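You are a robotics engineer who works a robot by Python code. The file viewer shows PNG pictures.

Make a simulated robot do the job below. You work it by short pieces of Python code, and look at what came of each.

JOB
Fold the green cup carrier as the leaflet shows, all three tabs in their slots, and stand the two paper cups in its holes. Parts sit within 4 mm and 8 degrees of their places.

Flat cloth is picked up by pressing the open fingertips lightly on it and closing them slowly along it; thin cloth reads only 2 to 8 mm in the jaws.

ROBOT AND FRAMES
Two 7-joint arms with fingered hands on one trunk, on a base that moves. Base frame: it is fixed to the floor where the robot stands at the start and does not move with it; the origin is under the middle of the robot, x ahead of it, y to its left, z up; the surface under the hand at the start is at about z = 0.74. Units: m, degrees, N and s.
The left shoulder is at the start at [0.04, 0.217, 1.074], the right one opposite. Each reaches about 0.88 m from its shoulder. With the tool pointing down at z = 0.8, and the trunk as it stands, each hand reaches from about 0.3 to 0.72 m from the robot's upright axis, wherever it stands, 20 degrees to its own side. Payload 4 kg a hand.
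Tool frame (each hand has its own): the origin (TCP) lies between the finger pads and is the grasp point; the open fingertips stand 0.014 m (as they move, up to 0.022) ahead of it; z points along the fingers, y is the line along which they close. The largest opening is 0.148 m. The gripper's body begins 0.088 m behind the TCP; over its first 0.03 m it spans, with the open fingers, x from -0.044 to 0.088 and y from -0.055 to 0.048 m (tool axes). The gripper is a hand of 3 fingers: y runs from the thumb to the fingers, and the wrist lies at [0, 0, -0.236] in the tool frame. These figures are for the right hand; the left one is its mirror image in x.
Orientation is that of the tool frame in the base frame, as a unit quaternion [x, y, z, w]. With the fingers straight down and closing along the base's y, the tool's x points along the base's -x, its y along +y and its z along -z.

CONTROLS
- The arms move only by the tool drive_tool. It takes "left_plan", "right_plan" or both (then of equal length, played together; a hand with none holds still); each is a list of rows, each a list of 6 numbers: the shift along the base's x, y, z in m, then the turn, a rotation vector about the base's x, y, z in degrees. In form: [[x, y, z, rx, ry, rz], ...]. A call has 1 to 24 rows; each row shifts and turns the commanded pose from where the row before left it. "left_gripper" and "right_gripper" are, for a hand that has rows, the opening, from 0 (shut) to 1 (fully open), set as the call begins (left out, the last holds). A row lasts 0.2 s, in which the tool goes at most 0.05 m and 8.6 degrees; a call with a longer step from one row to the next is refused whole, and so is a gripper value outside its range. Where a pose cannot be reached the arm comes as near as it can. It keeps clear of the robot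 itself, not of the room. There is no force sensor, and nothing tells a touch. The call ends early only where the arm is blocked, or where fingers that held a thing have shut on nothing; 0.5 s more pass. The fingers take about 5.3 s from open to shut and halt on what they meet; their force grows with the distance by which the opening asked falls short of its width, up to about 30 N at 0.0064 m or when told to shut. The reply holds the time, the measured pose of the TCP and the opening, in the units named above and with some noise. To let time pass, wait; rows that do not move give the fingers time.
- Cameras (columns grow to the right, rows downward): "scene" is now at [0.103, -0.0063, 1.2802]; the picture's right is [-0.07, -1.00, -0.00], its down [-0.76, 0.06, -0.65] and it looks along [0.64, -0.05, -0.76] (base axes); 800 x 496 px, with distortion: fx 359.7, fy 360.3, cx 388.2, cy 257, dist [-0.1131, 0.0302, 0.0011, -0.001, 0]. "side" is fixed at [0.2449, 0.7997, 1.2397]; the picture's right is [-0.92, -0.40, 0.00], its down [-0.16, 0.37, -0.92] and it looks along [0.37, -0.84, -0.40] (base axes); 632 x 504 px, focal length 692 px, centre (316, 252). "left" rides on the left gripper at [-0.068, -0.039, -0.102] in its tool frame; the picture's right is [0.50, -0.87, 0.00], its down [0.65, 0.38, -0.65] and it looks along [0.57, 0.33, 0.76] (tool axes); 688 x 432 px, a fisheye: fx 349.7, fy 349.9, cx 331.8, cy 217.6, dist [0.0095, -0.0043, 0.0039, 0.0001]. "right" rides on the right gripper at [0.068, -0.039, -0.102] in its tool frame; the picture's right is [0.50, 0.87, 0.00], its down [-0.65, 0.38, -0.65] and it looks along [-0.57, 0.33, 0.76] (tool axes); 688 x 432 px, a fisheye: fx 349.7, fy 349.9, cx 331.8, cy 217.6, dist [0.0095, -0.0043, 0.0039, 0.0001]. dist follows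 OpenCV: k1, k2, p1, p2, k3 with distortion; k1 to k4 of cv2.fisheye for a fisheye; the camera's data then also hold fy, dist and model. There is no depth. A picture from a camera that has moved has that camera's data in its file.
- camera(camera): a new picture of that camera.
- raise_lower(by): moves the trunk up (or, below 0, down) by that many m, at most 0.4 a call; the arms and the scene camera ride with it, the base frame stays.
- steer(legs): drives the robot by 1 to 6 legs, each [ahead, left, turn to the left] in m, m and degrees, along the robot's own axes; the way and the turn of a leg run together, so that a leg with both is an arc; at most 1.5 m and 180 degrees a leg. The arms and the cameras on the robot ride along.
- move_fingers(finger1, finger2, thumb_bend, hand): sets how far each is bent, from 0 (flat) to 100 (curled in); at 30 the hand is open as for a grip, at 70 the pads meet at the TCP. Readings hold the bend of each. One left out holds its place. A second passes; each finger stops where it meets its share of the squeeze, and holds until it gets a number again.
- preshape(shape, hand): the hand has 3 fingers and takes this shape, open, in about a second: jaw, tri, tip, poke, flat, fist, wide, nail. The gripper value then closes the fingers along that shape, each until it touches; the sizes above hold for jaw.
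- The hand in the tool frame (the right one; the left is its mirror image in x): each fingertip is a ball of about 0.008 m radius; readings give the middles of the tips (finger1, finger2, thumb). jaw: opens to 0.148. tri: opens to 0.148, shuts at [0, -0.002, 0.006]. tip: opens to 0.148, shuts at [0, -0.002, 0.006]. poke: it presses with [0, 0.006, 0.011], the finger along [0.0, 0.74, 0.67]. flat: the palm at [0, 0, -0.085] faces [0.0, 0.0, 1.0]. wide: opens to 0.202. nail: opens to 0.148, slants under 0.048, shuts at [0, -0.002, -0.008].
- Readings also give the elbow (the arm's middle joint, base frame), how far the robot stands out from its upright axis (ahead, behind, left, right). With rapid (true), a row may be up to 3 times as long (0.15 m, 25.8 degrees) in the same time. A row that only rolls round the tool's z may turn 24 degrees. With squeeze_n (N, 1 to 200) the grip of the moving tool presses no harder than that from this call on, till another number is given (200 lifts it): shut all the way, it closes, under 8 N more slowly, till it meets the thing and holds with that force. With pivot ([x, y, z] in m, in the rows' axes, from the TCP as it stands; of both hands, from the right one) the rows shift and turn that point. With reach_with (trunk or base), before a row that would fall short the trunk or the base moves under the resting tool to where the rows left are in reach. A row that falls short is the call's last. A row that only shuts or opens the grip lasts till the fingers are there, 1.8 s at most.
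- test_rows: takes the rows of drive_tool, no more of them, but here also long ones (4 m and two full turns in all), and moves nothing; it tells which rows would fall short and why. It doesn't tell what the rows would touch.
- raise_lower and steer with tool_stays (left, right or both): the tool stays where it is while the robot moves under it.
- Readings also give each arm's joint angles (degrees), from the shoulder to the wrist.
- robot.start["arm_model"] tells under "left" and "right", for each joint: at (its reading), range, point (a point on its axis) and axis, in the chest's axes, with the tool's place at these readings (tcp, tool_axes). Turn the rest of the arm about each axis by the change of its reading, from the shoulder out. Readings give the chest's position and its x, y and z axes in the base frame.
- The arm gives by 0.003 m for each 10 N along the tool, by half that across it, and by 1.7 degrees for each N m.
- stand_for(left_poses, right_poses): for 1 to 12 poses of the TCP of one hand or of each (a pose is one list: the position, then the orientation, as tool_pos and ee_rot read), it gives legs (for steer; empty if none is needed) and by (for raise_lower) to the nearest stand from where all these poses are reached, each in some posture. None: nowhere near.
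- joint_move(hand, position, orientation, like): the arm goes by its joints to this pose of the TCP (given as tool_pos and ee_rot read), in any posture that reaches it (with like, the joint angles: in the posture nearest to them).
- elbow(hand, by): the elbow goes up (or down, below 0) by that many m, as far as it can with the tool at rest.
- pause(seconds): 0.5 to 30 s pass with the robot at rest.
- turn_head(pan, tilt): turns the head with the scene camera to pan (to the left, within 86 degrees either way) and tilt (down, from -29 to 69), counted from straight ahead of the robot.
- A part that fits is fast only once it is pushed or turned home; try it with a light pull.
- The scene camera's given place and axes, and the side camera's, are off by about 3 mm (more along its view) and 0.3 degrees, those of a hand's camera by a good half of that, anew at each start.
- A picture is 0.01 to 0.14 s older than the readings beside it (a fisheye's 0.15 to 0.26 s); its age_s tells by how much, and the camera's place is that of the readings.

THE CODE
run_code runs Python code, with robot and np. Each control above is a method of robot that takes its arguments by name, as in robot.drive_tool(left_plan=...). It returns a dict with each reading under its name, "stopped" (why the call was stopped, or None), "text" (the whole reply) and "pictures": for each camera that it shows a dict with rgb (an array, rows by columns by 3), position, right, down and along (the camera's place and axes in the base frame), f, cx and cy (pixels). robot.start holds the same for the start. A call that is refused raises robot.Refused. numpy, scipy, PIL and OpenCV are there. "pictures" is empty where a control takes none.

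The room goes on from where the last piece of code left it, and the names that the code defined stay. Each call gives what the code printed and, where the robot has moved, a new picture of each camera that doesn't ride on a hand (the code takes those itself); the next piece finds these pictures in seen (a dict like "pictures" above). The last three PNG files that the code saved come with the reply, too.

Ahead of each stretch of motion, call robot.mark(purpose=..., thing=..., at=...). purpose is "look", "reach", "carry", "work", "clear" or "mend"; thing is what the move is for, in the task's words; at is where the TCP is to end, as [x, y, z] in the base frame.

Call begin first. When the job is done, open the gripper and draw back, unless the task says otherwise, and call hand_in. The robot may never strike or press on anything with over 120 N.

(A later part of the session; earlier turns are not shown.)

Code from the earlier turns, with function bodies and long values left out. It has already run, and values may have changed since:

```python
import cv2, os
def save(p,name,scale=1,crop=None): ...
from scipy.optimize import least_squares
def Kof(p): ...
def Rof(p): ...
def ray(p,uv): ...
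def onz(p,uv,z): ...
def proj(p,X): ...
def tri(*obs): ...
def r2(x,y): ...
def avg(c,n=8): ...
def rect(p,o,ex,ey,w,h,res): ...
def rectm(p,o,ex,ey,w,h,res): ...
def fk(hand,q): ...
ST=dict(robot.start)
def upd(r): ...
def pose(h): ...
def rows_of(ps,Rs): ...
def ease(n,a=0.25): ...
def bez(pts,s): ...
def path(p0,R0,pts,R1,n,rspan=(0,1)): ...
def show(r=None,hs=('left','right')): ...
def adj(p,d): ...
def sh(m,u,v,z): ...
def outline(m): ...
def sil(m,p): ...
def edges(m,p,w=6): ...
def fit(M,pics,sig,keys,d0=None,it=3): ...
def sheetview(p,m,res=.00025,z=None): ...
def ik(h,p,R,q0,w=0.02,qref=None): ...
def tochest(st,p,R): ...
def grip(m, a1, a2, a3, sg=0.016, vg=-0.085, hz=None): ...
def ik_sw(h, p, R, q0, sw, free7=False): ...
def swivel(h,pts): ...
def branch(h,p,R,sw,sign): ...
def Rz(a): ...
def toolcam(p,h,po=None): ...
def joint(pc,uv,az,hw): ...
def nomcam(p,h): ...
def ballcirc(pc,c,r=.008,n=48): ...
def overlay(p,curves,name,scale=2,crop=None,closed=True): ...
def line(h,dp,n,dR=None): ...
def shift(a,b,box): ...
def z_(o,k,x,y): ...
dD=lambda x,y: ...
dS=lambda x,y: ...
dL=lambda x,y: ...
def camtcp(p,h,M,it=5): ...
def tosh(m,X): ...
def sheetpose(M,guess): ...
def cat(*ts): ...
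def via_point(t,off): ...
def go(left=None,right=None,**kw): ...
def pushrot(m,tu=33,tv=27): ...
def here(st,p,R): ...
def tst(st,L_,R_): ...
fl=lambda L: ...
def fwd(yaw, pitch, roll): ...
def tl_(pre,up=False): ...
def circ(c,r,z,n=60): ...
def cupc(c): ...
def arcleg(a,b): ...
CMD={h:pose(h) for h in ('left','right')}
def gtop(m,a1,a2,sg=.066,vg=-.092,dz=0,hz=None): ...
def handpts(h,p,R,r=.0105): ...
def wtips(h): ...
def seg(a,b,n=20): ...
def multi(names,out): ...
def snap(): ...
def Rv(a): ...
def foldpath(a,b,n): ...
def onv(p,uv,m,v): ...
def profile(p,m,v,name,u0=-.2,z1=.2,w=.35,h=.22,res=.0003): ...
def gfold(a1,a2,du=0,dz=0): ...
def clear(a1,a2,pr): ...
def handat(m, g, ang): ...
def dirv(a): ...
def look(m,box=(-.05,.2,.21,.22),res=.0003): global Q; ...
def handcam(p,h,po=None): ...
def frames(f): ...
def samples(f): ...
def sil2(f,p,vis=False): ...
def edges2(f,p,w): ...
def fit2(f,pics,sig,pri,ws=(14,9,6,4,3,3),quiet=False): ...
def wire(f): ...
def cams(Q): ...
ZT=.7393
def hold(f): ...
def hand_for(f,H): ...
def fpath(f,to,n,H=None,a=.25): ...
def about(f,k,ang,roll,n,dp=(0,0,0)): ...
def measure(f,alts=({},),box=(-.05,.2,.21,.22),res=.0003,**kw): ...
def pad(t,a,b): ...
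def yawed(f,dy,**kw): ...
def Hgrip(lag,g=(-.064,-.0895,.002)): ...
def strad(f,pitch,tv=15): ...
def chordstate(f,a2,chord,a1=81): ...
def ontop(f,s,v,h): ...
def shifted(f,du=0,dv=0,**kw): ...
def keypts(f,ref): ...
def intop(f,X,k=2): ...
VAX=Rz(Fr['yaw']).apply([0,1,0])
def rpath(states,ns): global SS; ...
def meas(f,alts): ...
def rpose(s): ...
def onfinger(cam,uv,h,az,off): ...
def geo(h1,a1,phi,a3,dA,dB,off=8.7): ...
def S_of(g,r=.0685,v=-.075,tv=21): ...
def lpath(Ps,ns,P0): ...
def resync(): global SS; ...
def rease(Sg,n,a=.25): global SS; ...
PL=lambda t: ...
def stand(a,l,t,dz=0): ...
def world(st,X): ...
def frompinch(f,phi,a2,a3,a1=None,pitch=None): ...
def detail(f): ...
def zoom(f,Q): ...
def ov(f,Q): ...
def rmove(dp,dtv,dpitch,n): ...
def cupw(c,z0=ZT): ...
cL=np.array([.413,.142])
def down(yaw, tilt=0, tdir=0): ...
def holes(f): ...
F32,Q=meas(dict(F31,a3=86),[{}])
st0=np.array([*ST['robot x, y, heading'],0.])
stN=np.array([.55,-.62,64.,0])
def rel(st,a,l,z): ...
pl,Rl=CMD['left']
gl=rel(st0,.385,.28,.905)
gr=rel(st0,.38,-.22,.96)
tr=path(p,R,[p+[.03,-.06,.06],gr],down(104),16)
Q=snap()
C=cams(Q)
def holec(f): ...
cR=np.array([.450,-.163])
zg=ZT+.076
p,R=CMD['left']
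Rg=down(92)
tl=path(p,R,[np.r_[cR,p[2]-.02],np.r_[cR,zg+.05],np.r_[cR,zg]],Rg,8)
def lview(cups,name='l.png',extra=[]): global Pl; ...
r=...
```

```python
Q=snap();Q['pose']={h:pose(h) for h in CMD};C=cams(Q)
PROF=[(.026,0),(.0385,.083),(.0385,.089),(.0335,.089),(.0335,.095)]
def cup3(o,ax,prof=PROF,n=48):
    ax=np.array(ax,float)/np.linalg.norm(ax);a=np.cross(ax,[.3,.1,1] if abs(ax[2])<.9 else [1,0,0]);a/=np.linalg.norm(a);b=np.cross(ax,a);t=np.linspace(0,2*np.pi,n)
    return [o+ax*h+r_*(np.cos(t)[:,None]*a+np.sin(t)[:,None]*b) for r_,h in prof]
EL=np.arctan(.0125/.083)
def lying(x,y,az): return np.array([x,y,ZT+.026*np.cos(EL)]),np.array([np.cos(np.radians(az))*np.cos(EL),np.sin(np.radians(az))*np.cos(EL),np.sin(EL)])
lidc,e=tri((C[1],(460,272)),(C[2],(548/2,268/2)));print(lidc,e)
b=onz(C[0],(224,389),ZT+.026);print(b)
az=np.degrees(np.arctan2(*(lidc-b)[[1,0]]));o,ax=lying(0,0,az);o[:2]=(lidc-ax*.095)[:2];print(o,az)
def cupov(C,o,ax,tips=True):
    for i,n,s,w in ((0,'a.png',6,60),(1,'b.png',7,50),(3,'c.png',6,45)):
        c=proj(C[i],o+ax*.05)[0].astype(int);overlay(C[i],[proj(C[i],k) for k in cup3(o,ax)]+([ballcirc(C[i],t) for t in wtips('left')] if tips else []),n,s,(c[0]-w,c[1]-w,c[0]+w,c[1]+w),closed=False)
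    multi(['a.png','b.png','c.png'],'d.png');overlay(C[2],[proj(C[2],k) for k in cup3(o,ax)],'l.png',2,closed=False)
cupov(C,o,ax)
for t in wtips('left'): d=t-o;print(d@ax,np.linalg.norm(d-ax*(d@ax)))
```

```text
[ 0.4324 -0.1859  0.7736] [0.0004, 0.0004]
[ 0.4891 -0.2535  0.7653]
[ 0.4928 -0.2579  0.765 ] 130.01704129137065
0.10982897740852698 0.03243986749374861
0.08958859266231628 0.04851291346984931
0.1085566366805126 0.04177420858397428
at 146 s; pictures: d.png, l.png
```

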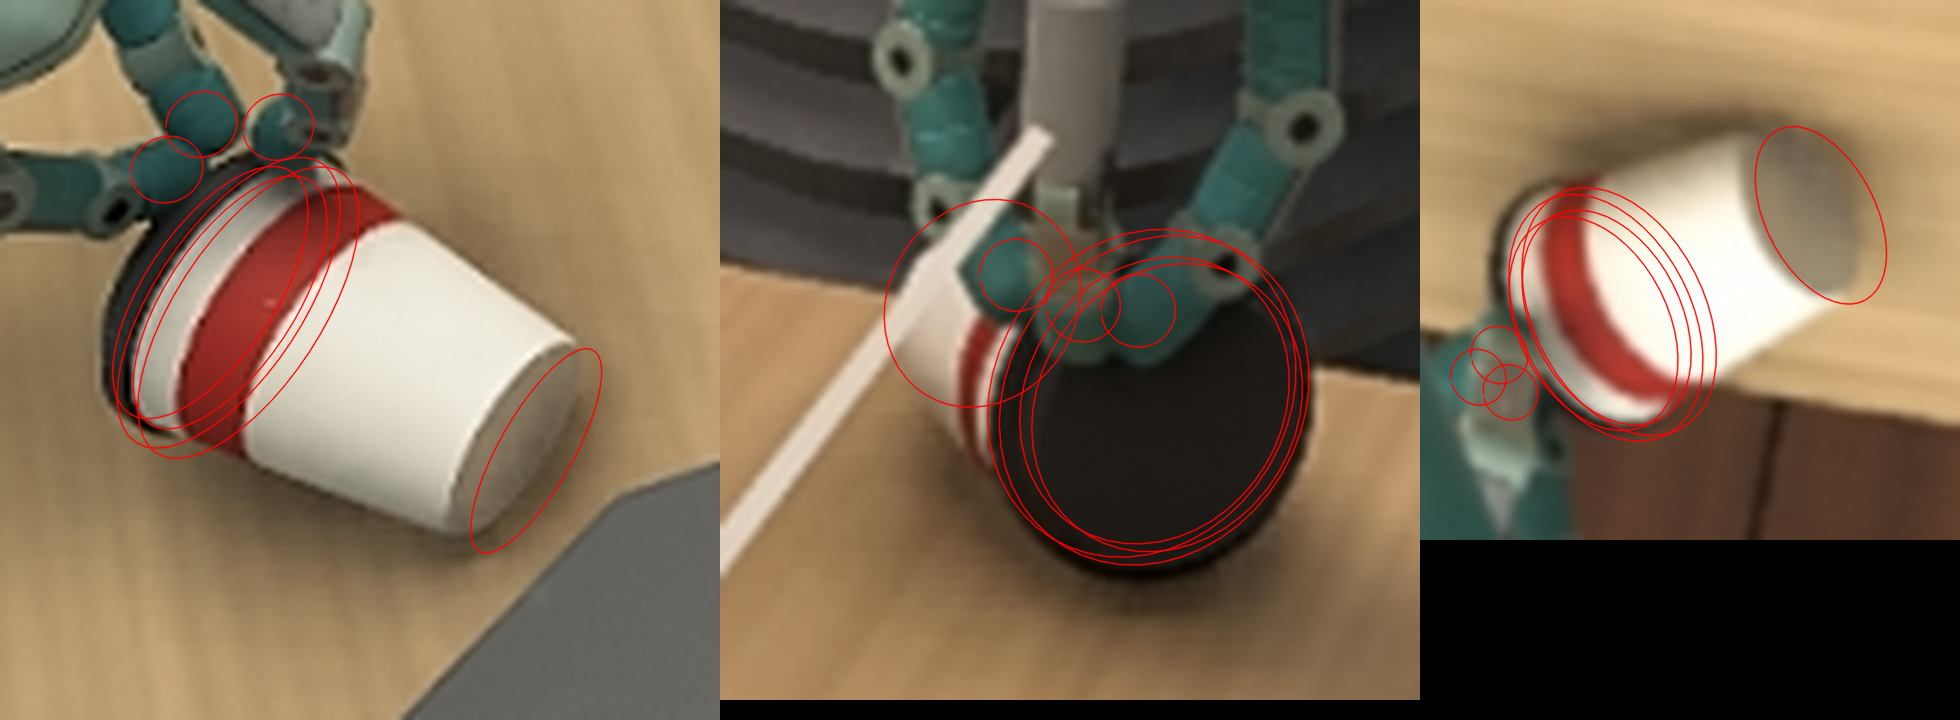

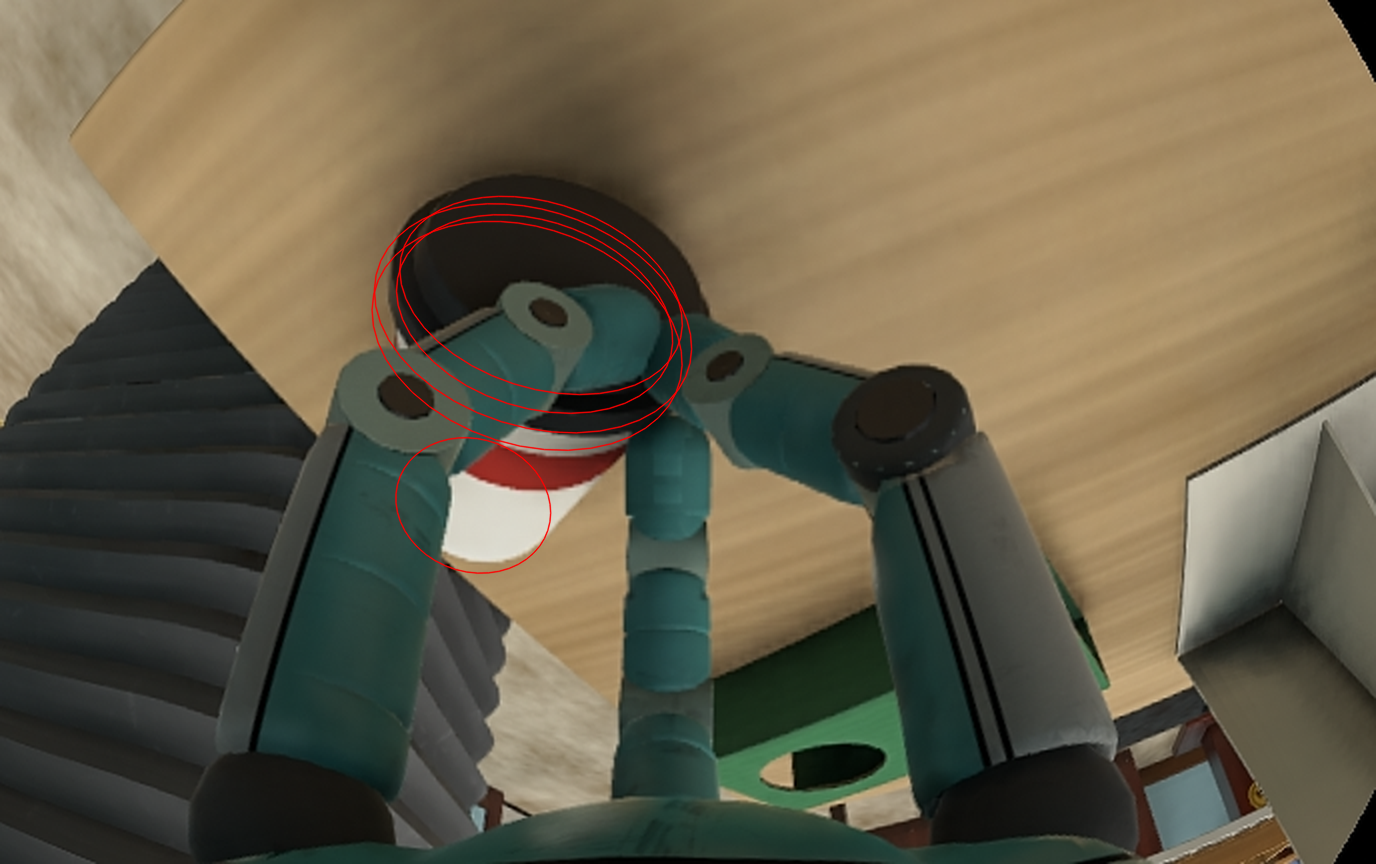

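```python
from scipy.ndimage import map_coordinates,gaussian_filter1d
from scipy.spatial import ConvexHull
BODY=[(.026,0),(.0355,.083)];LID=[(.0385,.083),(.0385,.089)];CAP=[(.0335,.089),(.0335,.095)]
def cupmask(p,o,ax,box,ss=3):
    # coverage image of white body / red band / dark lid
    W,H=(box[2]-box[0])*ss,(box[3]-box[1])*ss;im=np.zeros((H,W),np.uint8)
    rb=lambda h:(.026+.0095*h/.083,h)
    parts=[([rb(0),rb(.054)],1),([rb(.054),rb(.072)],2),([rb(.072),rb(.083)],1),(LID,3),(CAP,3)]
    hc=(p['position']-o)@ax;parts.sort(key=lambda q:-abs((q[0][0][1]+q[0][1][1])/2-hc))
    for pr,k in parts:
        q=(proj(p,np.vstack(cup3(o,ax,pr)))-box[:2]+.5)*ss-.5
        cv2.fillConvexPoly(im,cv2.convexHull(np.int32(q*16)),k,cv2.LINE_8,4)
    return im
def lidfit(obs,mk,x0,scale,it=3):
    # edge fit of the dark lid's outline; obs: cameras; mk(x)->(o,ax)
    x=np.array(x0,float)
    def outline(p,x,idx=None):
        o,ax=mk(x);q=proj(p,np.vstack(cup3(o,ax,LID+CAP[1:],n=73)))
        if idx is None: idx=ConvexHull(q).vertices
        a=q[idx];t=np.roll(a,-1,0)-np.roll(a,1,0);n=np.c_[t[:,1],-t[:,0]];n/=np.linalg.norm(n,axis=1)[:,None];return a,n,idx
    for w in (8,4,2.5,1.5)[-it-1:]:
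        E=[]
        for p in obs:
            a,n,idx=outline(p,x);o,ax=mk(x);ppm=p['f']/np.linalg.norm(o+ax*.09-p['position'])/1e3;W=max(2,w*ppm);s=np.arange(-W-2,W+2.01,.25);im=np.asarray(p['rgb'],float);e=[]
            for i in range(len(a)):
                q=a[i]+s[:,None]*n[i];c=np.array([map_coordinates(im[...,k],[q[:,1],q[:,0]],order=1) for k in range(3)]);g=c[0]
                j=8+np.argmax(np.gradient(gaussian_filter1d(g,2))[8:-8]);ci,co=c[:,j-7],c[:,j+7]
                if ci.max()<85 and abs(ci[1]-ci[0])<10 and co[0]>ci[0]+35 and co[0]>=co[1]-3: e.append((i,*(a[i]+n[i]*s[j])))
            E.append((np.array(e).reshape(-1,3),idx,ppm))
        def res(y):
            out=[(y-x0)/np.array(scale)]
            for p,(e,idx,ppm) in zip(obs,E):
                a,n,_=outline(p,y,idx);ix=e[:,0].astype(int);out.append(((e[:,1:]-a[ix])*n[ix]).sum(1)/max(1,ppm*.7))
            return np.concatenate(out)
        s_=least_squares(res,x,loss='soft_l1',x_scale=scale);x=s_.x
    print([len(e[0]) for e in E],'rms %.2f'%np.sqrt(np.mean(s_.fun**2)),x.round(4));return x
def lyl(x):  # by the lid's centre
    o,ax=lying(0,0,x[2]);o[:2]=x[:2]-ax[:2]*.089;return o,ax
xl=lidfit([C[0],C[1],C[2]],lyl,np.array([.433,-.185,130]),[.01,.01,3]);o,ax=lyl(xl);cupov(C,o,ax)
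def axial(o,ax,gam=12,hc=.068,up=.007,roll=0):
    az=np.degrees(np.arctan2(ax[1],ax[0]));el=np.degrees(np.arcsin(ax[2]))+gam
    R=down(az+60+roll,90-el,az);return o+ax*hc+np.array([0,0,up])-R.apply([0,0,.006]),R
pg,Rg=axial(o,ax);stC=np.array([*ST['robot x, y, heading'],0.])
print(pg,[ (pg+Rg.apply([.064*np.cos(a),.064*np.sin(a),.006])).round(3) for a in np.radians([150,30,270])],pg+Rg.apply([-.068,-.039,-.102]))
for sw in (60,80,100,120,140):
    q=branch('left',*tochest(stC,pg,Rg),sw,-1);print(sw,q.round(),world(stC,fk('left',np.nan_to_num(q))[2][[3,5]]).round(3).tolist())
```

```text
[25, 46, 38] rms 0.55 [  0.4343  -0.1836 128.9804]
[ 0.4438 -0.1953  0.7842] [array([ 0.461, -0.217,  0.842]), array([ 0.483, -0.156,  0.752]), array([ 0.397, -0.226,  0.752])] [ 0.3397 -0.1745  0.857 ]
60 [  18.   51.  -14.   87.  176. -140.   22.] [[0.173, -0.27, 0.859], [0.305, -0.024, 0.867]]
80 [  28.   62.  -38.   87.  174. -119.   -1.] [[0.146, -0.248, 0.917], [0.305, -0.024, 0.867]]
100 [  52.   68.  -76.   87.  179. -105.  -20.] [[0.142, -0.221, 0.979], [0.305, -0.024, 0.867]]
120 [  83.   66. -121.   87. -171.  -95.  -38.] [[0.161, -0.192, 1.037], [0.305, -0.024, 0.867]]
140 [  98.   60. -147.   87. -160.  -92.  -51.] [[0.19, -0.17, 1.076], [0.305, -0.024, 0.867]]
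at 146 s; pictures: d.png, l.png
```

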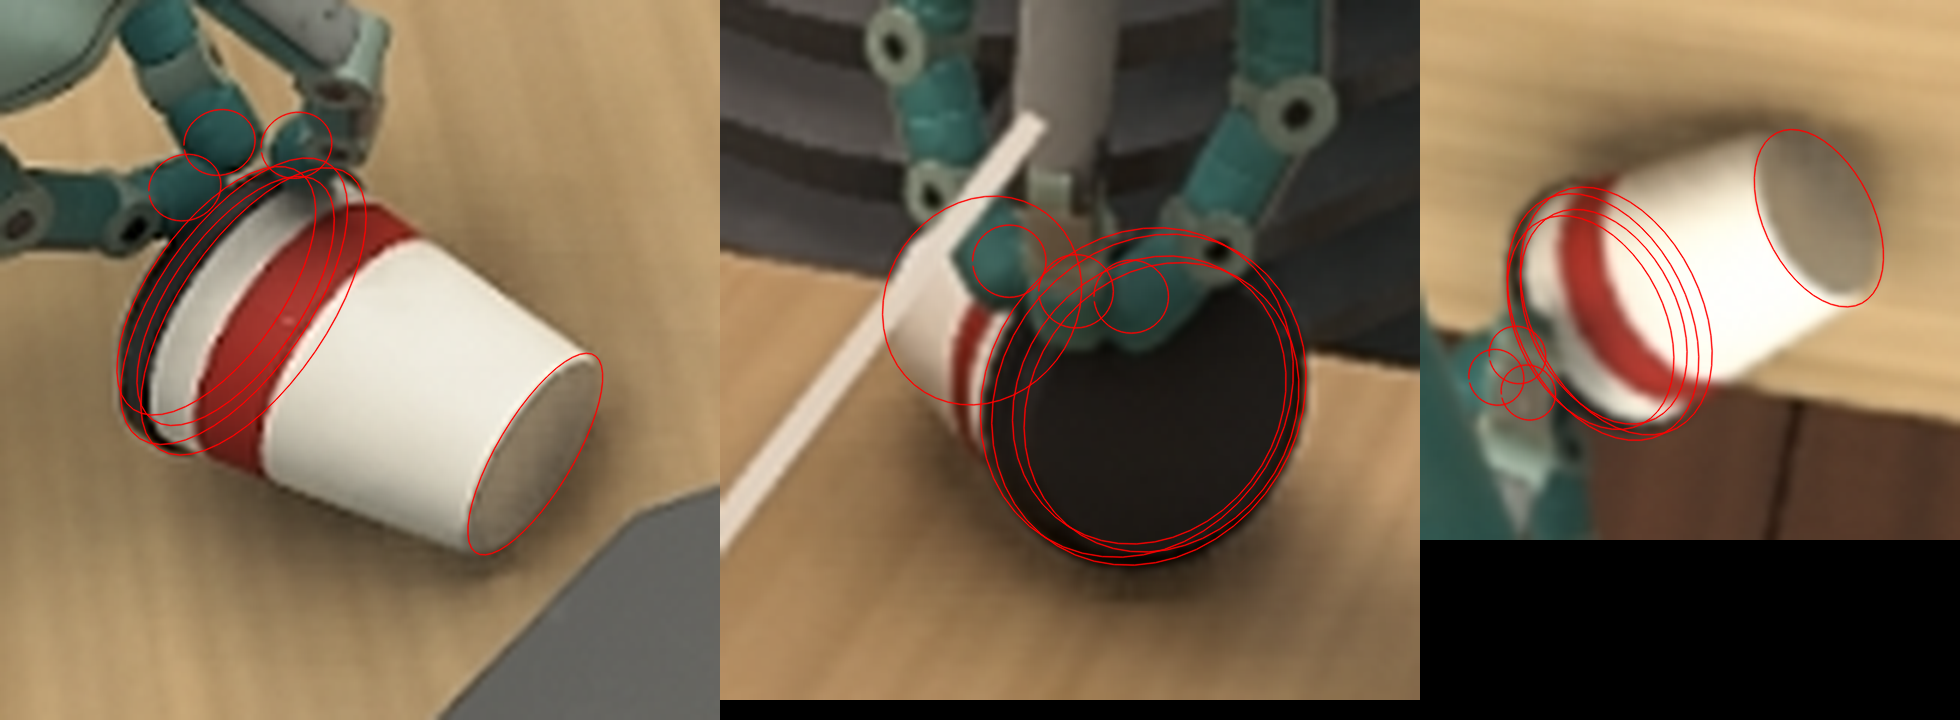

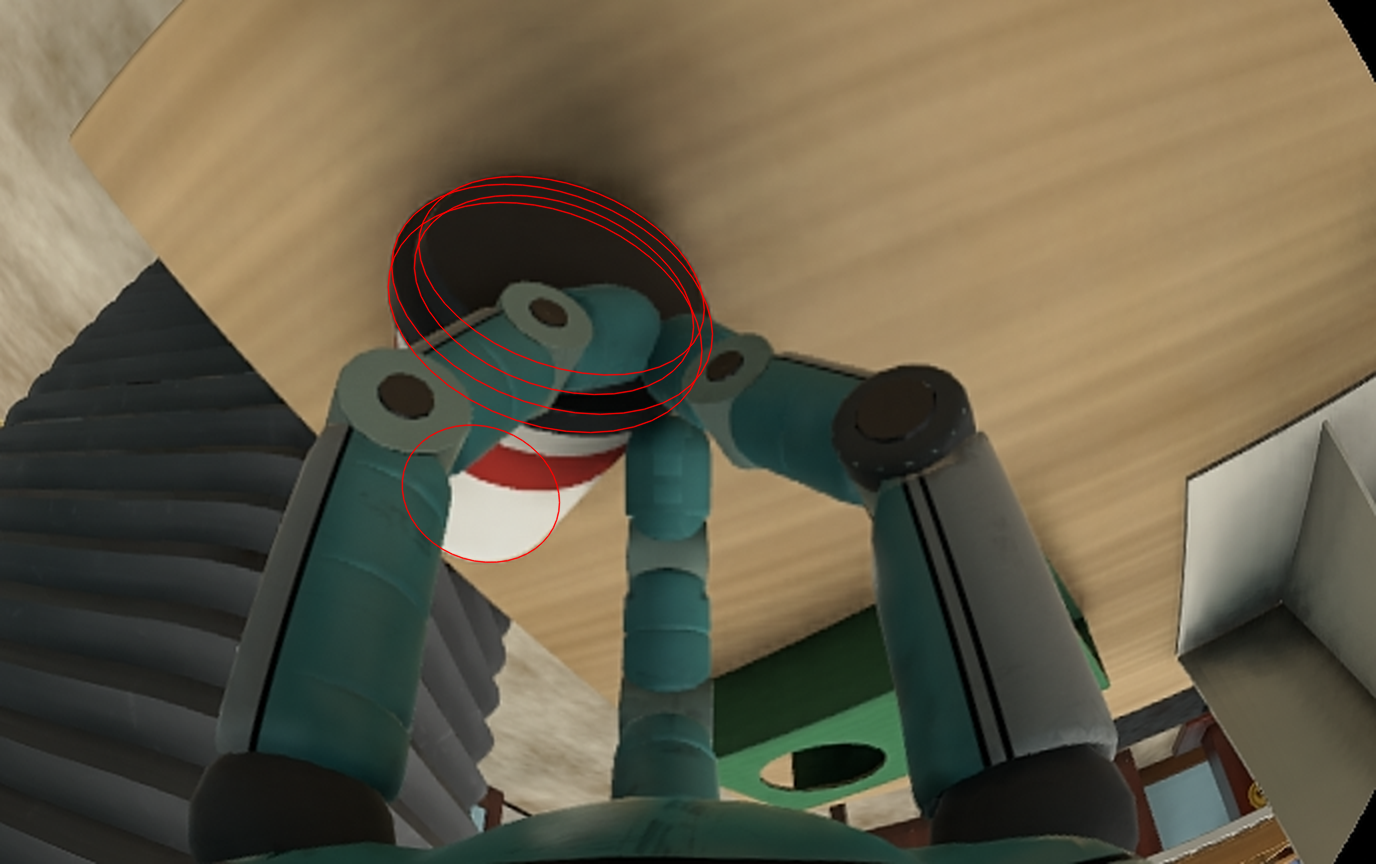

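```python
def axial(o,ax,gam=12,hc=.068,up=.007,roll=0,daz=0):
    az=np.degrees(np.arctan2(ax[1],ax[0]))+daz;el=np.degrees(np.arcsin(ax[2]))+gam
    R=down(az+60+roll,90-el,az);return o+ax*hc+np.array([0,0,up])-R.apply([0,0,.006]),R
for dz in (0,.1,.2):
  for gam,daz in ((12,0),(18,0),(12,8),(12,-8)):
    st=stC.copy();st[3]=dz
    print(dz,gam,daz,[branch('left',*tochest(st,*axial(o,ax,gam,daz=daz)),sw,-1).round().tolist() for sw in (45,60,80)])
for roll in (0,120):
    print('pos',roll,[branch('left',*tochest(stC,*axial(o,ax,roll=roll)),sw,1).round().tolist() for sw in (60,80,100)])
pg,Rg=axial(o,ax);p,R=CMD['left'];pp=pg-Rg.apply([0,0,.06])+[0,0,.02]
print(robot.test_rows(left_plan=rows_of([p,pp,pg],[R,Rg,Rg]))['text'])
```

```text
0 12 0 [[16.0, 43.0, -2.0, 87.0, -170.0, -164.0, 49.0], [18.0, 51.0, -14.0, 87.0, 176.0, -140.0, 22.0], [28.0, 62.0, -38.0, 87.0, 174.0, -119.0, -1.0]]
0 18 0 [[16.0, 43.0, -1.0, 92.0, -174.0, -163.0, 51.0], [18.0, 52.0, -14.0, 92.0, 170.0, -136.0, 23.0], [28.0, 63.0, -38.0, 92.0, 167.0, -115.0, 0.0]]
0 12 8 [[10.0, 42.0, 5.0, 92.0, 177.0, -149.0, 40.0], [11.0, 52.0, -7.0, 92.0, 169.0, -129.0, 19.0], [18.0, 63.0, -29.0, 92.0, 169.0, -110.0, -2.0]]
0 12 -8 [[23.0, 46.0, -16.0, 83.0, -166.0, -164.0, 42.0], [25.0, 49.0, -21.0, 83.0, -174.0, -152.0, 29.0], [36.0, 59.0, -47.0, 83.0, 179.0, -129.0, 2.0]]
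0.1 12 0 [[15.0, 38.0, -6.0, 72.0, 177.0, -164.0, 30.0], [17.0, 44.0, -18.0, 72.0, 167.0, -142.0, 9.0], [25.0, 53.0, -41.0, 72.0, 167.0, -122.0, -11.0]]
0.1 18 0 [[14.0, 37.0, -3.0, 79.0, 171.0, -162.0, 31.0], [16.0, 45.0, -17.0, 79.0, 160.0, -137.0, 8.0], [24.0, 55.0, -40.0, 79.0, 160.0, -116.0, -11.0]]
0.1 12 8 [[10.0, 37.0, 1.0, 77.0, 166.0, -152.0, 24.0], [11.0, 45.0, -12.0, 77.0, 161.0, -132.0, 5.0], [17.0, 55.0, -34.0, 77.0, 163.0, -113.0, -13.0]]
0.1 12 -8 [[22.0, 40.0, -20.0, 67.0, -179.0, -164.0, 24.0], [24.0, 42.0, -25.0, 67.0, 176.0, -155.0, 15.0], [32.0, 50.0, -48.0, 67.0, 171.0, -131.0, -9.0]]
0.2 12 0 [[22.0, 31.0, -10.0, 45.0, 155.0, -158.0, 0.0], [24.0, 35.0, -25.0, 45.0, 156.0, -142.0, -13.0], [28.0, 41.0, -47.0, 45.0, 163.0, -128.0, -26.0]]
0.2 18 0 [[17.0, 32.0, -8.0, 56.0, 148.0, -150.0, -0.0], [19.0, 38.0, -23.0, 56.0, 148.0, -134.0, -13.0], [26.0, 45.0, -45.0, 56.0, 154.0, -118.0, -26.0]]
0.2 12 8 [[15.0, 32.0, -4.0, 52.0, 150.0, -147.0, -3.0], [17.0, 37.0, -19.0, 52.0, 152.0, -133.0, -14.0], [22.0, 44.0, -41.0, 52.0, 160.0, -118.0, -27.0]]
0.2 12 -8 [[29.0, 30.0, -21.0, 37.0, 161.0, -164.0, -2.0], [30.0, 33.0, -31.0, 37.0, 160.0, -152.0, -12.0], [34.0, 37.0, -53.0, 37.0, 166.0, -137.0, -26.0]]
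pos 0 [[18.0, 51.0, -14.0, 87.0, -111.0, 140.0, 95.0], [28.0, 62.0, -38.0, 87.0, -87.0, 119.0, 99.0], [52.0, 68.0, -76.0, 87.0, -67.0, 105.0, 94.0]]
pos 120 [[18.0, 51.0, -14.0, 87.0, -111.0, 140.0, -145.0], [28.0, 62.0, -38.0, 87.0, -87.0, 119.0, -141.0], [52.0, 68.0, -76.0, 87.0, -67.0, 105.0, -146.0]]
left hand would fall short: row 1, 2 (row 1: joint 5 at its end (1 is at the shoulder); short by 0.018 m and 50.0 degrees; another posture of the arm reaches the last pose; with reach_with the robot looks for a place from which the rows are in reach)
left fingertips at the last pose, as now bent (base frame): [[0.447, -0.207, 0.791], [0.455, -0.188, 0.772], [0.443, -0.202, 0.78]]
at 146 s; pictures: scene, side
```

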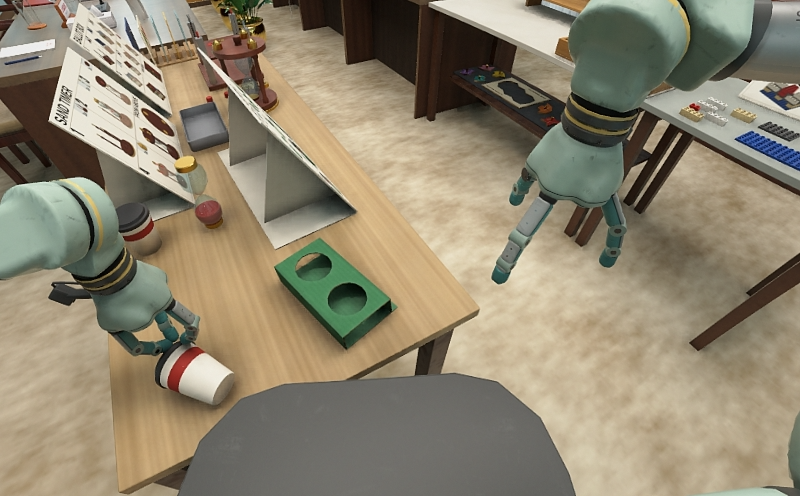

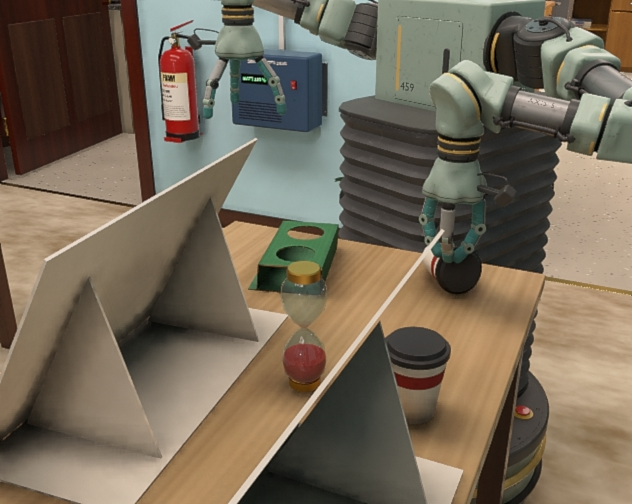

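```python
def fingerline(r,az):
    e=np.array([np.cos(np.radians(az)),np.sin(np.radians(az)),0]);Z=np.array([0,0,1.])
    rd=np.interp(r,[.008,.045,.07,.082],[.023,.0555,.075,.083]);rm=np.interp(r,[.008,.045,.07,.082],[.042,.061,.071,.075])
    J=[e*r+Z*.006,e*rd-Z*.012,e*rm-Z*.045,e*.037-Z*.088]
    return np.vstack([np.linspace(a,b,8) for a,b in zip(J[:-1],J[1:])])
prof=np.vstack([np.linspace(a,b,40) for a,b in zip([(0,0),(.026,0),(.0355,.083),(.0385,.083),(.0385,.089),(.0335,.089),(.0335,.095)],[(.026,0),(.0355,.083),(.0385,.083),(.0385,.089),(.0335,.089),(.0335,.095),(0,.095)])])
def cupdist(X,o,ax):
    d=X-o;h=d@ax;r_=np.linalg.norm(d-h[:,None]*ax,axis=1);return np.linalg.norm(np.c_[r_,h][:,None]-prof,axis=2).min(1)-.008,h
def contacts(p,R,o,ax):
    for az in (150,30,270):
        for r_ in np.arange(.066,.02,-.0003):
            X=p+R.apply(fingerline(r_,az));d,h=cupdist(X,o,ax)
            if d.min()<0: print('  az',az,'r %.4f'%r_,'tip h %.4f'%h[0],'seg',d.argmin(),'tip gap %.4f'%d[0],'z %.4f'%(X[0,2]-ZT));break
for gam,daz,hc in ((15,4,.070),(14,3,.069)):
    pg,Rg=axial(o,ax,gam,hc,daz=daz);print(gam,daz);contacts(pg,Rg,o,ax)
    for b in (0,.01,.02,.03,.04,.06):
        X=np.vstack([pg-Rg.apply([0,0,b])+[0,0,b*.1]+Rg.apply(fingerline(.064,a)) for a in (150,30,270)]);print('   back',b,'clear %.4f'%cupdist(X,o,ax)[0].min(),'table %.4f'%(X[:,2].min()-ZT-.009))
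    for dz in (.16,.19,.22):
        st=stC.copy();st[3]=dz
        for b in (0,.06): print('   ',dz,b,[branch('left',*tochest(st,pg-Rg.apply([0,0,b])+[0,0,b*.1],Rg),sw,-1).round().tolist() for sw in (50,65,80)])
```

```text
15 4
  az 150 r 0.0351 tip h 0.0620 seg 0 tip gap -0.0002 z 0.0753
  az 30 r 0.0498 tip h 0.0804 seg 0 tip gap -0.0002 z 0.0203
  az 270 r 0.0456 tip h 0.0742 seg 2 tip gap 0.0001 z 0.0222
   back 0 clear 0.0132 table 0.0048
   back 0.01 clear 0.0116 table 0.0098
   back 0.02 clear 0.0141 table 0.0148
   back 0.03 clear 0.0183 table 0.0198
   back 0.04 clear 0.0245 table 0.0248
   back 0.06 clear 0.0393 table 0.0348
    0.16 0 [[14.0, 36.0, -8.0, 65.0, 156.0, -146.0, 5.0], [17.0, 43.0, -23.0, 65.0, 155.0, -129.0, -9.0], [22.0, 49.0, -40.0, 65.0, 159.0, -116.0, -20.0]]
    0.16 0.06 [[21.0, 40.0, -9.0, 55.0, 171.0, -164.0, 17.0], [24.0, 46.0, -24.0, 55.0, 165.0, -143.0, -3.0], [28.0, 51.0, -41.0, 55.0, 168.0, -130.0, -16.0]]
    0.19 0 [[16.0, 34.0, -10.0, 56.0, 151.0, -144.0, -3.0], [19.0, 40.0, -25.0, 56.0, 152.0, -129.0, -15.0], [23.0, 45.0, -42.0, 56.0, 158.0, -118.0, -25.0]]
    0.19 0.06 [[24.0, 38.0, -11.0, 46.0, 163.0, -160.0, 6.0], [26.0, 43.0, -26.0, 46.0, 162.0, -143.0, -10.0], [30.0, 47.0, -43.0, 46.0, 166.0, -131.0, -20.0]]
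    0.22 0 [[19.0, 32.0, -13.0, 46.0, 145.0, -142.0, -13.0], [22.0, 37.0, -28.0, 46.0, 150.0, -130.0, -22.0], [25.0, 41.0, -45.0, 46.0, 157.0, -120.0, -30.0]]
    0.22 0.06 [[28.0, 35.0, -14.0, 34.0, 154.0, -155.0, -8.0], [30.0, 39.0, -30.0, 34.0, 158.0, -143.0, -18.0], [33.0, 42.0, -46.0, 34.0, 165.0, -134.0, -27.0]]
14 3
  az 150 r 0.0351 tip h 0.0616 seg 0 tip gap -0.0001 z 0.0754
  az 30 r 0.0489 tip h 0.0781 seg 1 tip gap 0.0003 z 0.0204
  az 270 r 0.0453 tip h 0.0735 seg 0 tip gap -0.0002 z 0.0221
   back 0 clear 0.0136 table 0.0044
   back 0.01 clear 0.0118 table 0.0093
   back 0.02 clear 0.0133 table 0.0141
   back 0.03 clear 0.0176 table 0.0189
   back 0.04 clear 0.0238 table 0.0238
   back 0.06 clear 0.0385 table 0.0335
    0.16 0 [[15.0, 36.0, -9.0, 63.0, 158.0, -148.0, 6.0], [18.0, 43.0, -24.0, 63.0, 157.0, -131.0, -9.0], [23.0, 48.0, -41.0, 63.0, 160.0, -119.0, -20.0]]
    0.16 0.06 [[23.0, 40.0, -12.0, 53.0, 173.0, -164.0, 15.0], [25.0, 45.0, -25.0, 53.0, 167.0, -146.0, -2.0], [30.0, 50.0, -43.0, 53.0, 170.0, -133.0, -15.0]]
    0.19 0 [[17.0, 34.0, -11.0, 54.0, 152.0, -146.0, -3.0], [20.0, 40.0, -27.0, 54.0, 154.0, -132.0, -15.0], [24.0, 45.0, -43.0, 54.0, 159.0, -120.0, -25.0]]
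    0.19 0.06 [[26.0, 37.0, -12.0, 43.0, 166.0, -164.0, 7.0], [28.0, 42.0, -28.0, 43.0, 164.0, -146.0, -9.0], [32.0, 45.0, -45.0, 43.0, 168.0, -135.0, -20.0]]
    0.22 0 [[21.0, 32.0, -14.0, 43.0, 147.0, -144.0, -13.0], [23.0, 36.0, -29.0, 43.0, 152.0, -132.0, -22.0], [27.0, 40.0, -46.0, 43.0, 159.0, -122.0, -30.0]]
    0.22 0.06 [[31.0, 34.0, -16.0, 28.0, 154.0, -157.0, -10.0], [33.0, 37.0, -32.0, 28.0, 160.0, -147.0, -19.0], [35.0, 40.0, -48.0, 28.0, 168.0, -139.0, -27.0]]
at 146 s; pictures: none, as the robot has not moved
```

```python
p,R=CMD['left'];d=np.r_[ax[:2]*.5,.87]
tl=(np.array([p+d*s for s in (0,.0005,.0015,.005,.013,.025)]),[R]*6)
robot.mark(purpose='mend',thing='paper cup',at=[float(x) for x in tl[0][-1]+[0,0,.19]])
r=go(tl,left_gripper=.8)
if r and (not r['stopped'] or 'left the tool' in r['stopped']):
    r=robot.raise_lower(by=.19);show(r)
    for h in CMD: CMD[h]=pose(h)
Q=snap();Q['pose']={h:pose(h) for h in CMD};C=cams(Q)
xl=lidfit([C[0],C[1],C[2]],lyl,xl,[.01,.01,3]);o,ax=lyl(xl);cupov(C,o,ax,False)
```

```text
stopped: None clock 148.0
left [0.4411, -0.156, 0.8366] [1.0, 0.018, 0.002, 0.0] w 0.1161 bend [38.0, 38.0, 39.0] 
  tips [[-0.0599, 0.0342, 0.0048], [0.0575, 0.0339, 0.0059], [-0.0001, -0.0674, 0.0062]] 
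  q [72.6, 65.3, -68.2, 130.7, 130.6, -122.8, -45.5] elbow [0.1659, -0.1882, 1.0336]
  err left [-1.1 -2.6 -0.4] [ 0.   -0.23  0.06]
stopped: None clock 151.1
left [0.4405, -0.1543, 1.0258] [1.0, 0.019, 0.001, 0.0] w 0.1161 bend [38.0, 38.0, 39.0] 
  tips [[-0.0599, 0.0342, 0.0048], [0.0575, 0.0339, 0.0059], [-0.0001, -0.0674, 0.0062]] 
  q [71.8, 65.2, -67.3, 130.8, 130.9, -123.5, -45.0] elbow [0.1649, -0.1883, 1.2201]
right [0.9154, -0.3661, 1.1501] [0.984, -0.178, 0.001, -0.001] w 0.1432 bend [31.0, 31.0, 31.0] 
  tips [[0.0694, 0.0406, 0.0056], [-0.069, 0.0398, 0.0061], [-0.0001, -0.0805, 0.0061]] 
  q [116.9, 49.5, -98.7, 124.8, -104.6, 109.6, 33.2] elbow [1.1001, -0.576, 1.3772]
[4, 1, 3] rms 1.16 [  0.4237  -0.1913 129.386 ]
at 151 s; pictures: scene, side, d.png, l.png
```

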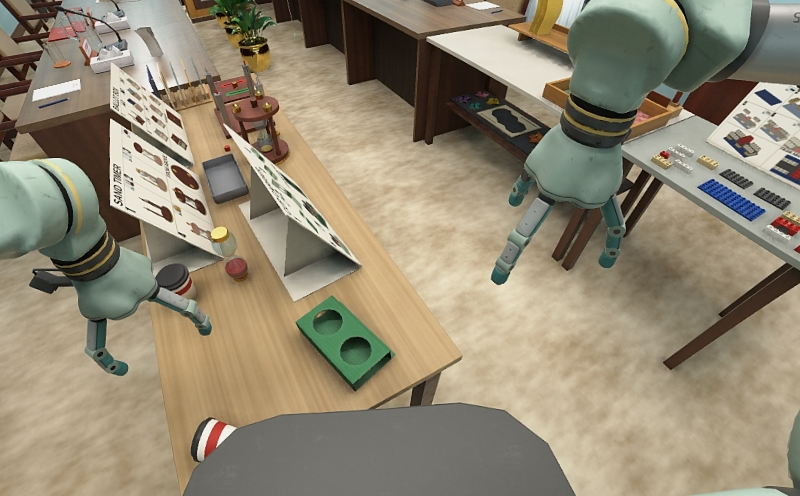

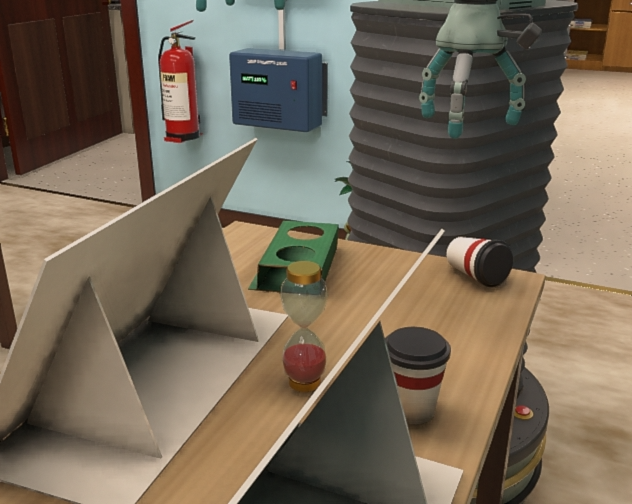

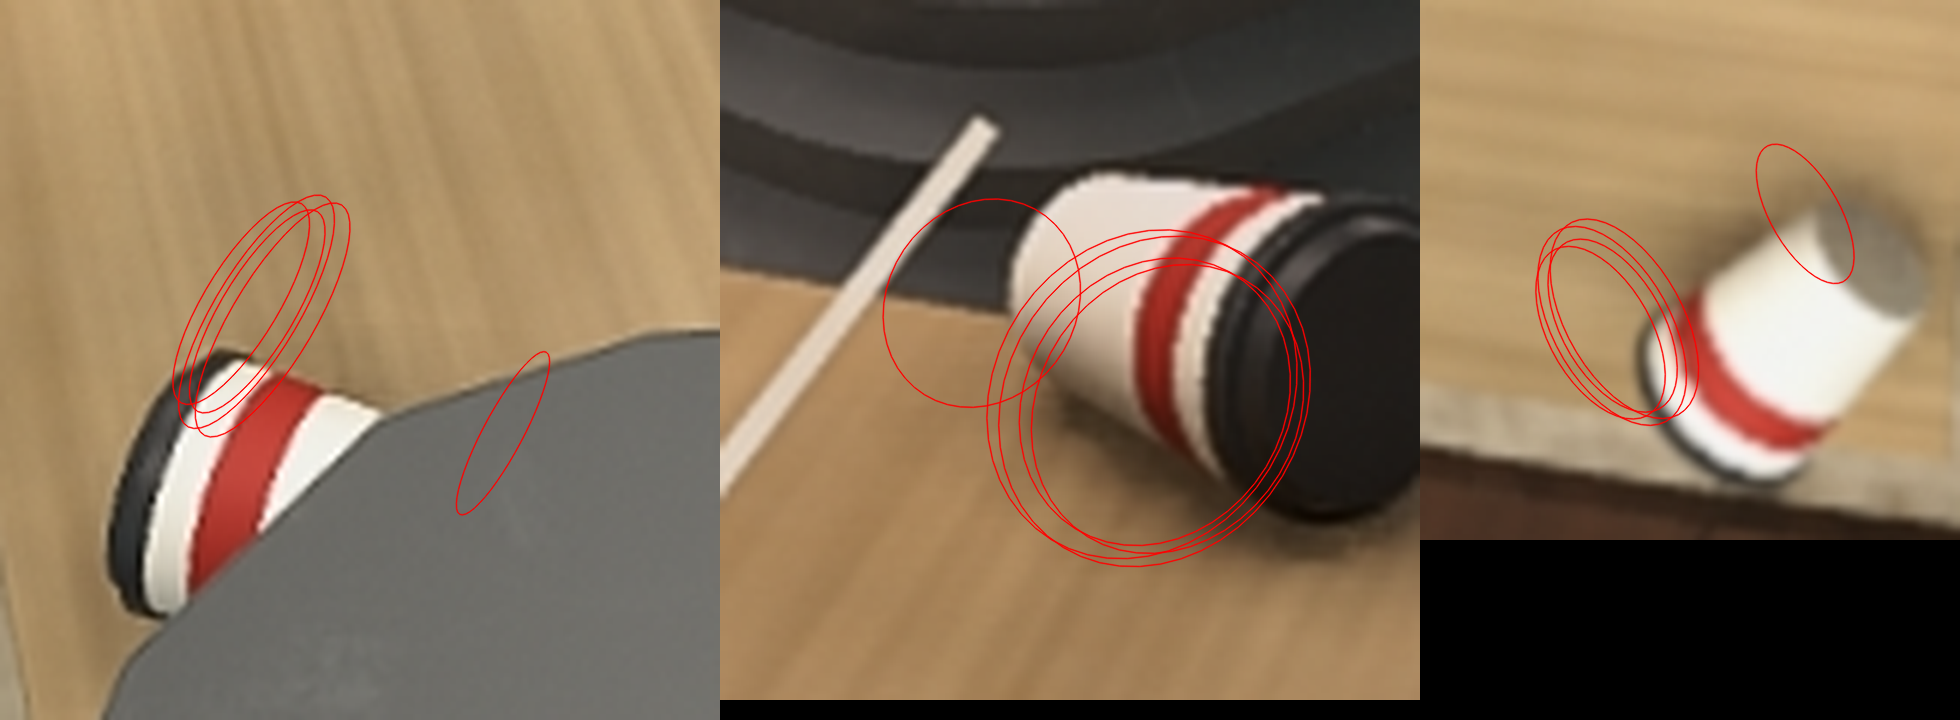

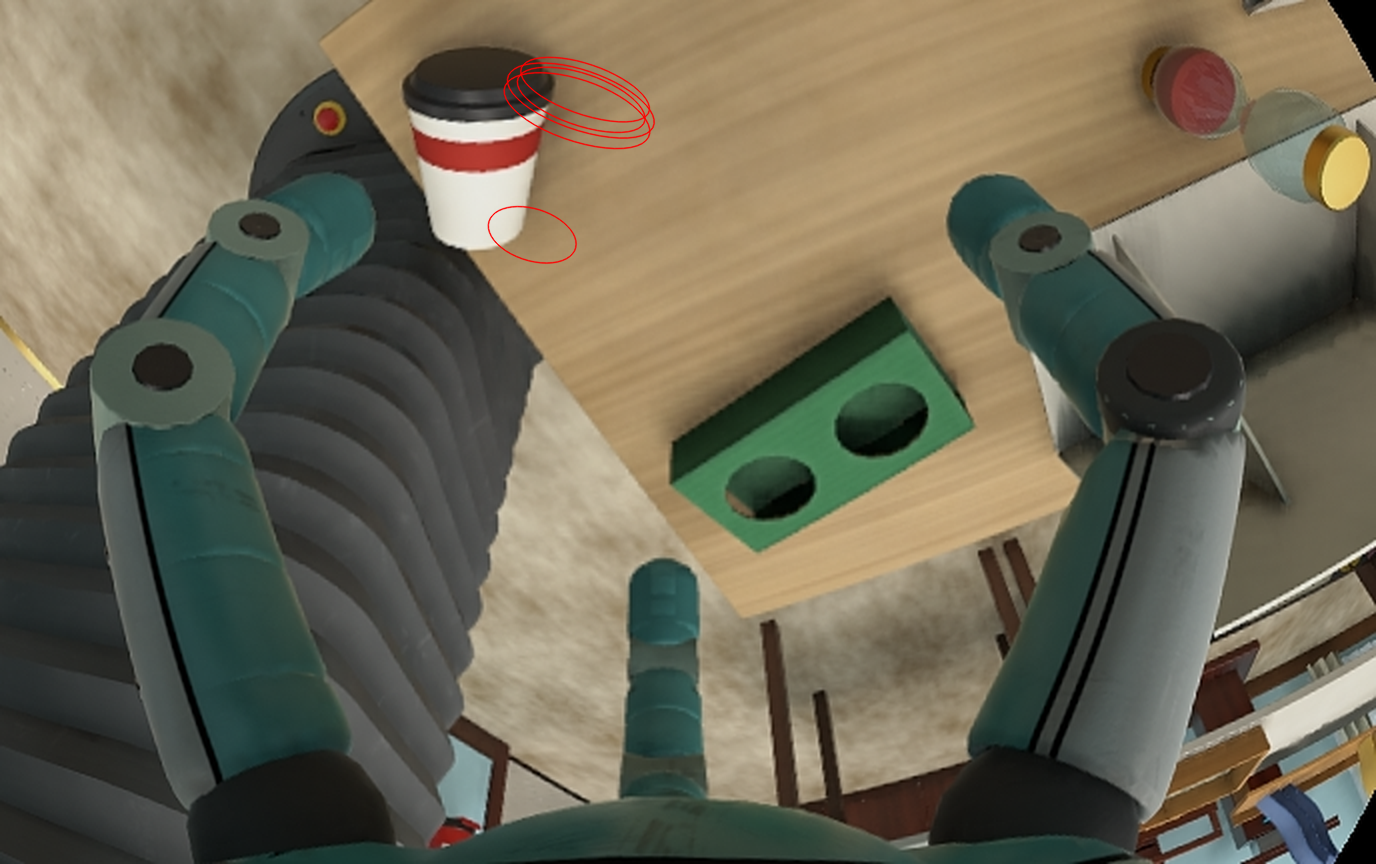

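```python
Q2=snap();print([float(np.abs(Q2[k]['rgb']-Q[k]['rgb']).max()) for k in Q2],(np.abs(Q2['side']['rgb']-Q['side']['rgb']).max(2)>40).sum())
lidc,e=tri((C[1],(494,263)),(C[2],(479/2,72/2)));print(lidc,e)
xl=lidfit([C[0],C[1],C[2]],lyl,np.array([lidc[0]+.003,lidc[1]-.003,143]),[.01,.01,4]);o,ax=lyl(xl);cupov(C,o,ax,False);print(o)
print(onz(C[2],(320/2,42/2),ZT),onz(C[2],(542/2,358/2),ZT),onz(C[2],(745/2,618/2),ZT))
stC=np.array([*ST['robot x, y, heading'],ST['chest position'][2]-1.0733]);print(stC)
for gam in (12,16,30):
    pg,Rg=axial(o,ax,gam,.069);print(gam,[branch('left',*tochest(stC,pg,Rg),sw,-1).round().tolist() for sw in (50,65,80)],(pg+Rg.apply([.064*np.cos(np.radians(270)),-.067,.006])).round(3),(pg+Rg.apply([-.075,-.045,-.102])).round(3))
```

```text
[2.75, 2.5, 3.25, 20.0] 0
[ 0.3869 -0.2278  0.7801] [0.0013, 0.0013]
[36, 50, 70] rms 0.42 [  0.3883  -0.2312 143.0931]
[ 0.4587 -0.2841  0.765 ]
[ 0.317  -0.309   0.7393] [ 0.5683 -0.3153  0.7393] [ 0.9159 -0.315   0.7393]
[ 0.556  -0.6158 64.      0.1888]
12 [[-1.0, 34.0, 8.0, 68.0, 153.0, -144.0, 2.0], [-1.0, 41.0, -5.0, 68.0, 152.0, -127.0, -12.0], [1.0, 48.0, -20.0, 68.0, 155.0, -114.0, -23.0]] [ 0.36  -0.282  0.751] [ 0.289 -0.252  0.86 ]
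16 [[-3.0, 34.0, 9.0, 74.0, 148.0, -140.0, 2.0], [-3.0, 42.0, -4.0, 74.0, 147.0, -123.0, -12.0], [-1.0, 49.0, -18.0, 74.0, 150.0, -109.0, -23.0]] [ 0.358 -0.281  0.752] [ 0.294 -0.256  0.866]
30 [[-8.0, 35.0, 10.0, 90.0, 133.0, -131.0, 5.0], [-9.0, 44.0, -1.0, 90.0, 131.0, -113.0, -6.0], [-7.0, 53.0, -14.0, 90.0, 133.0, -97.0, -16.0]] [ 0.353 -0.277  0.756] [ 0.312 -0.269  0.883]
at 151 s; pictures: d.png, l.png
```

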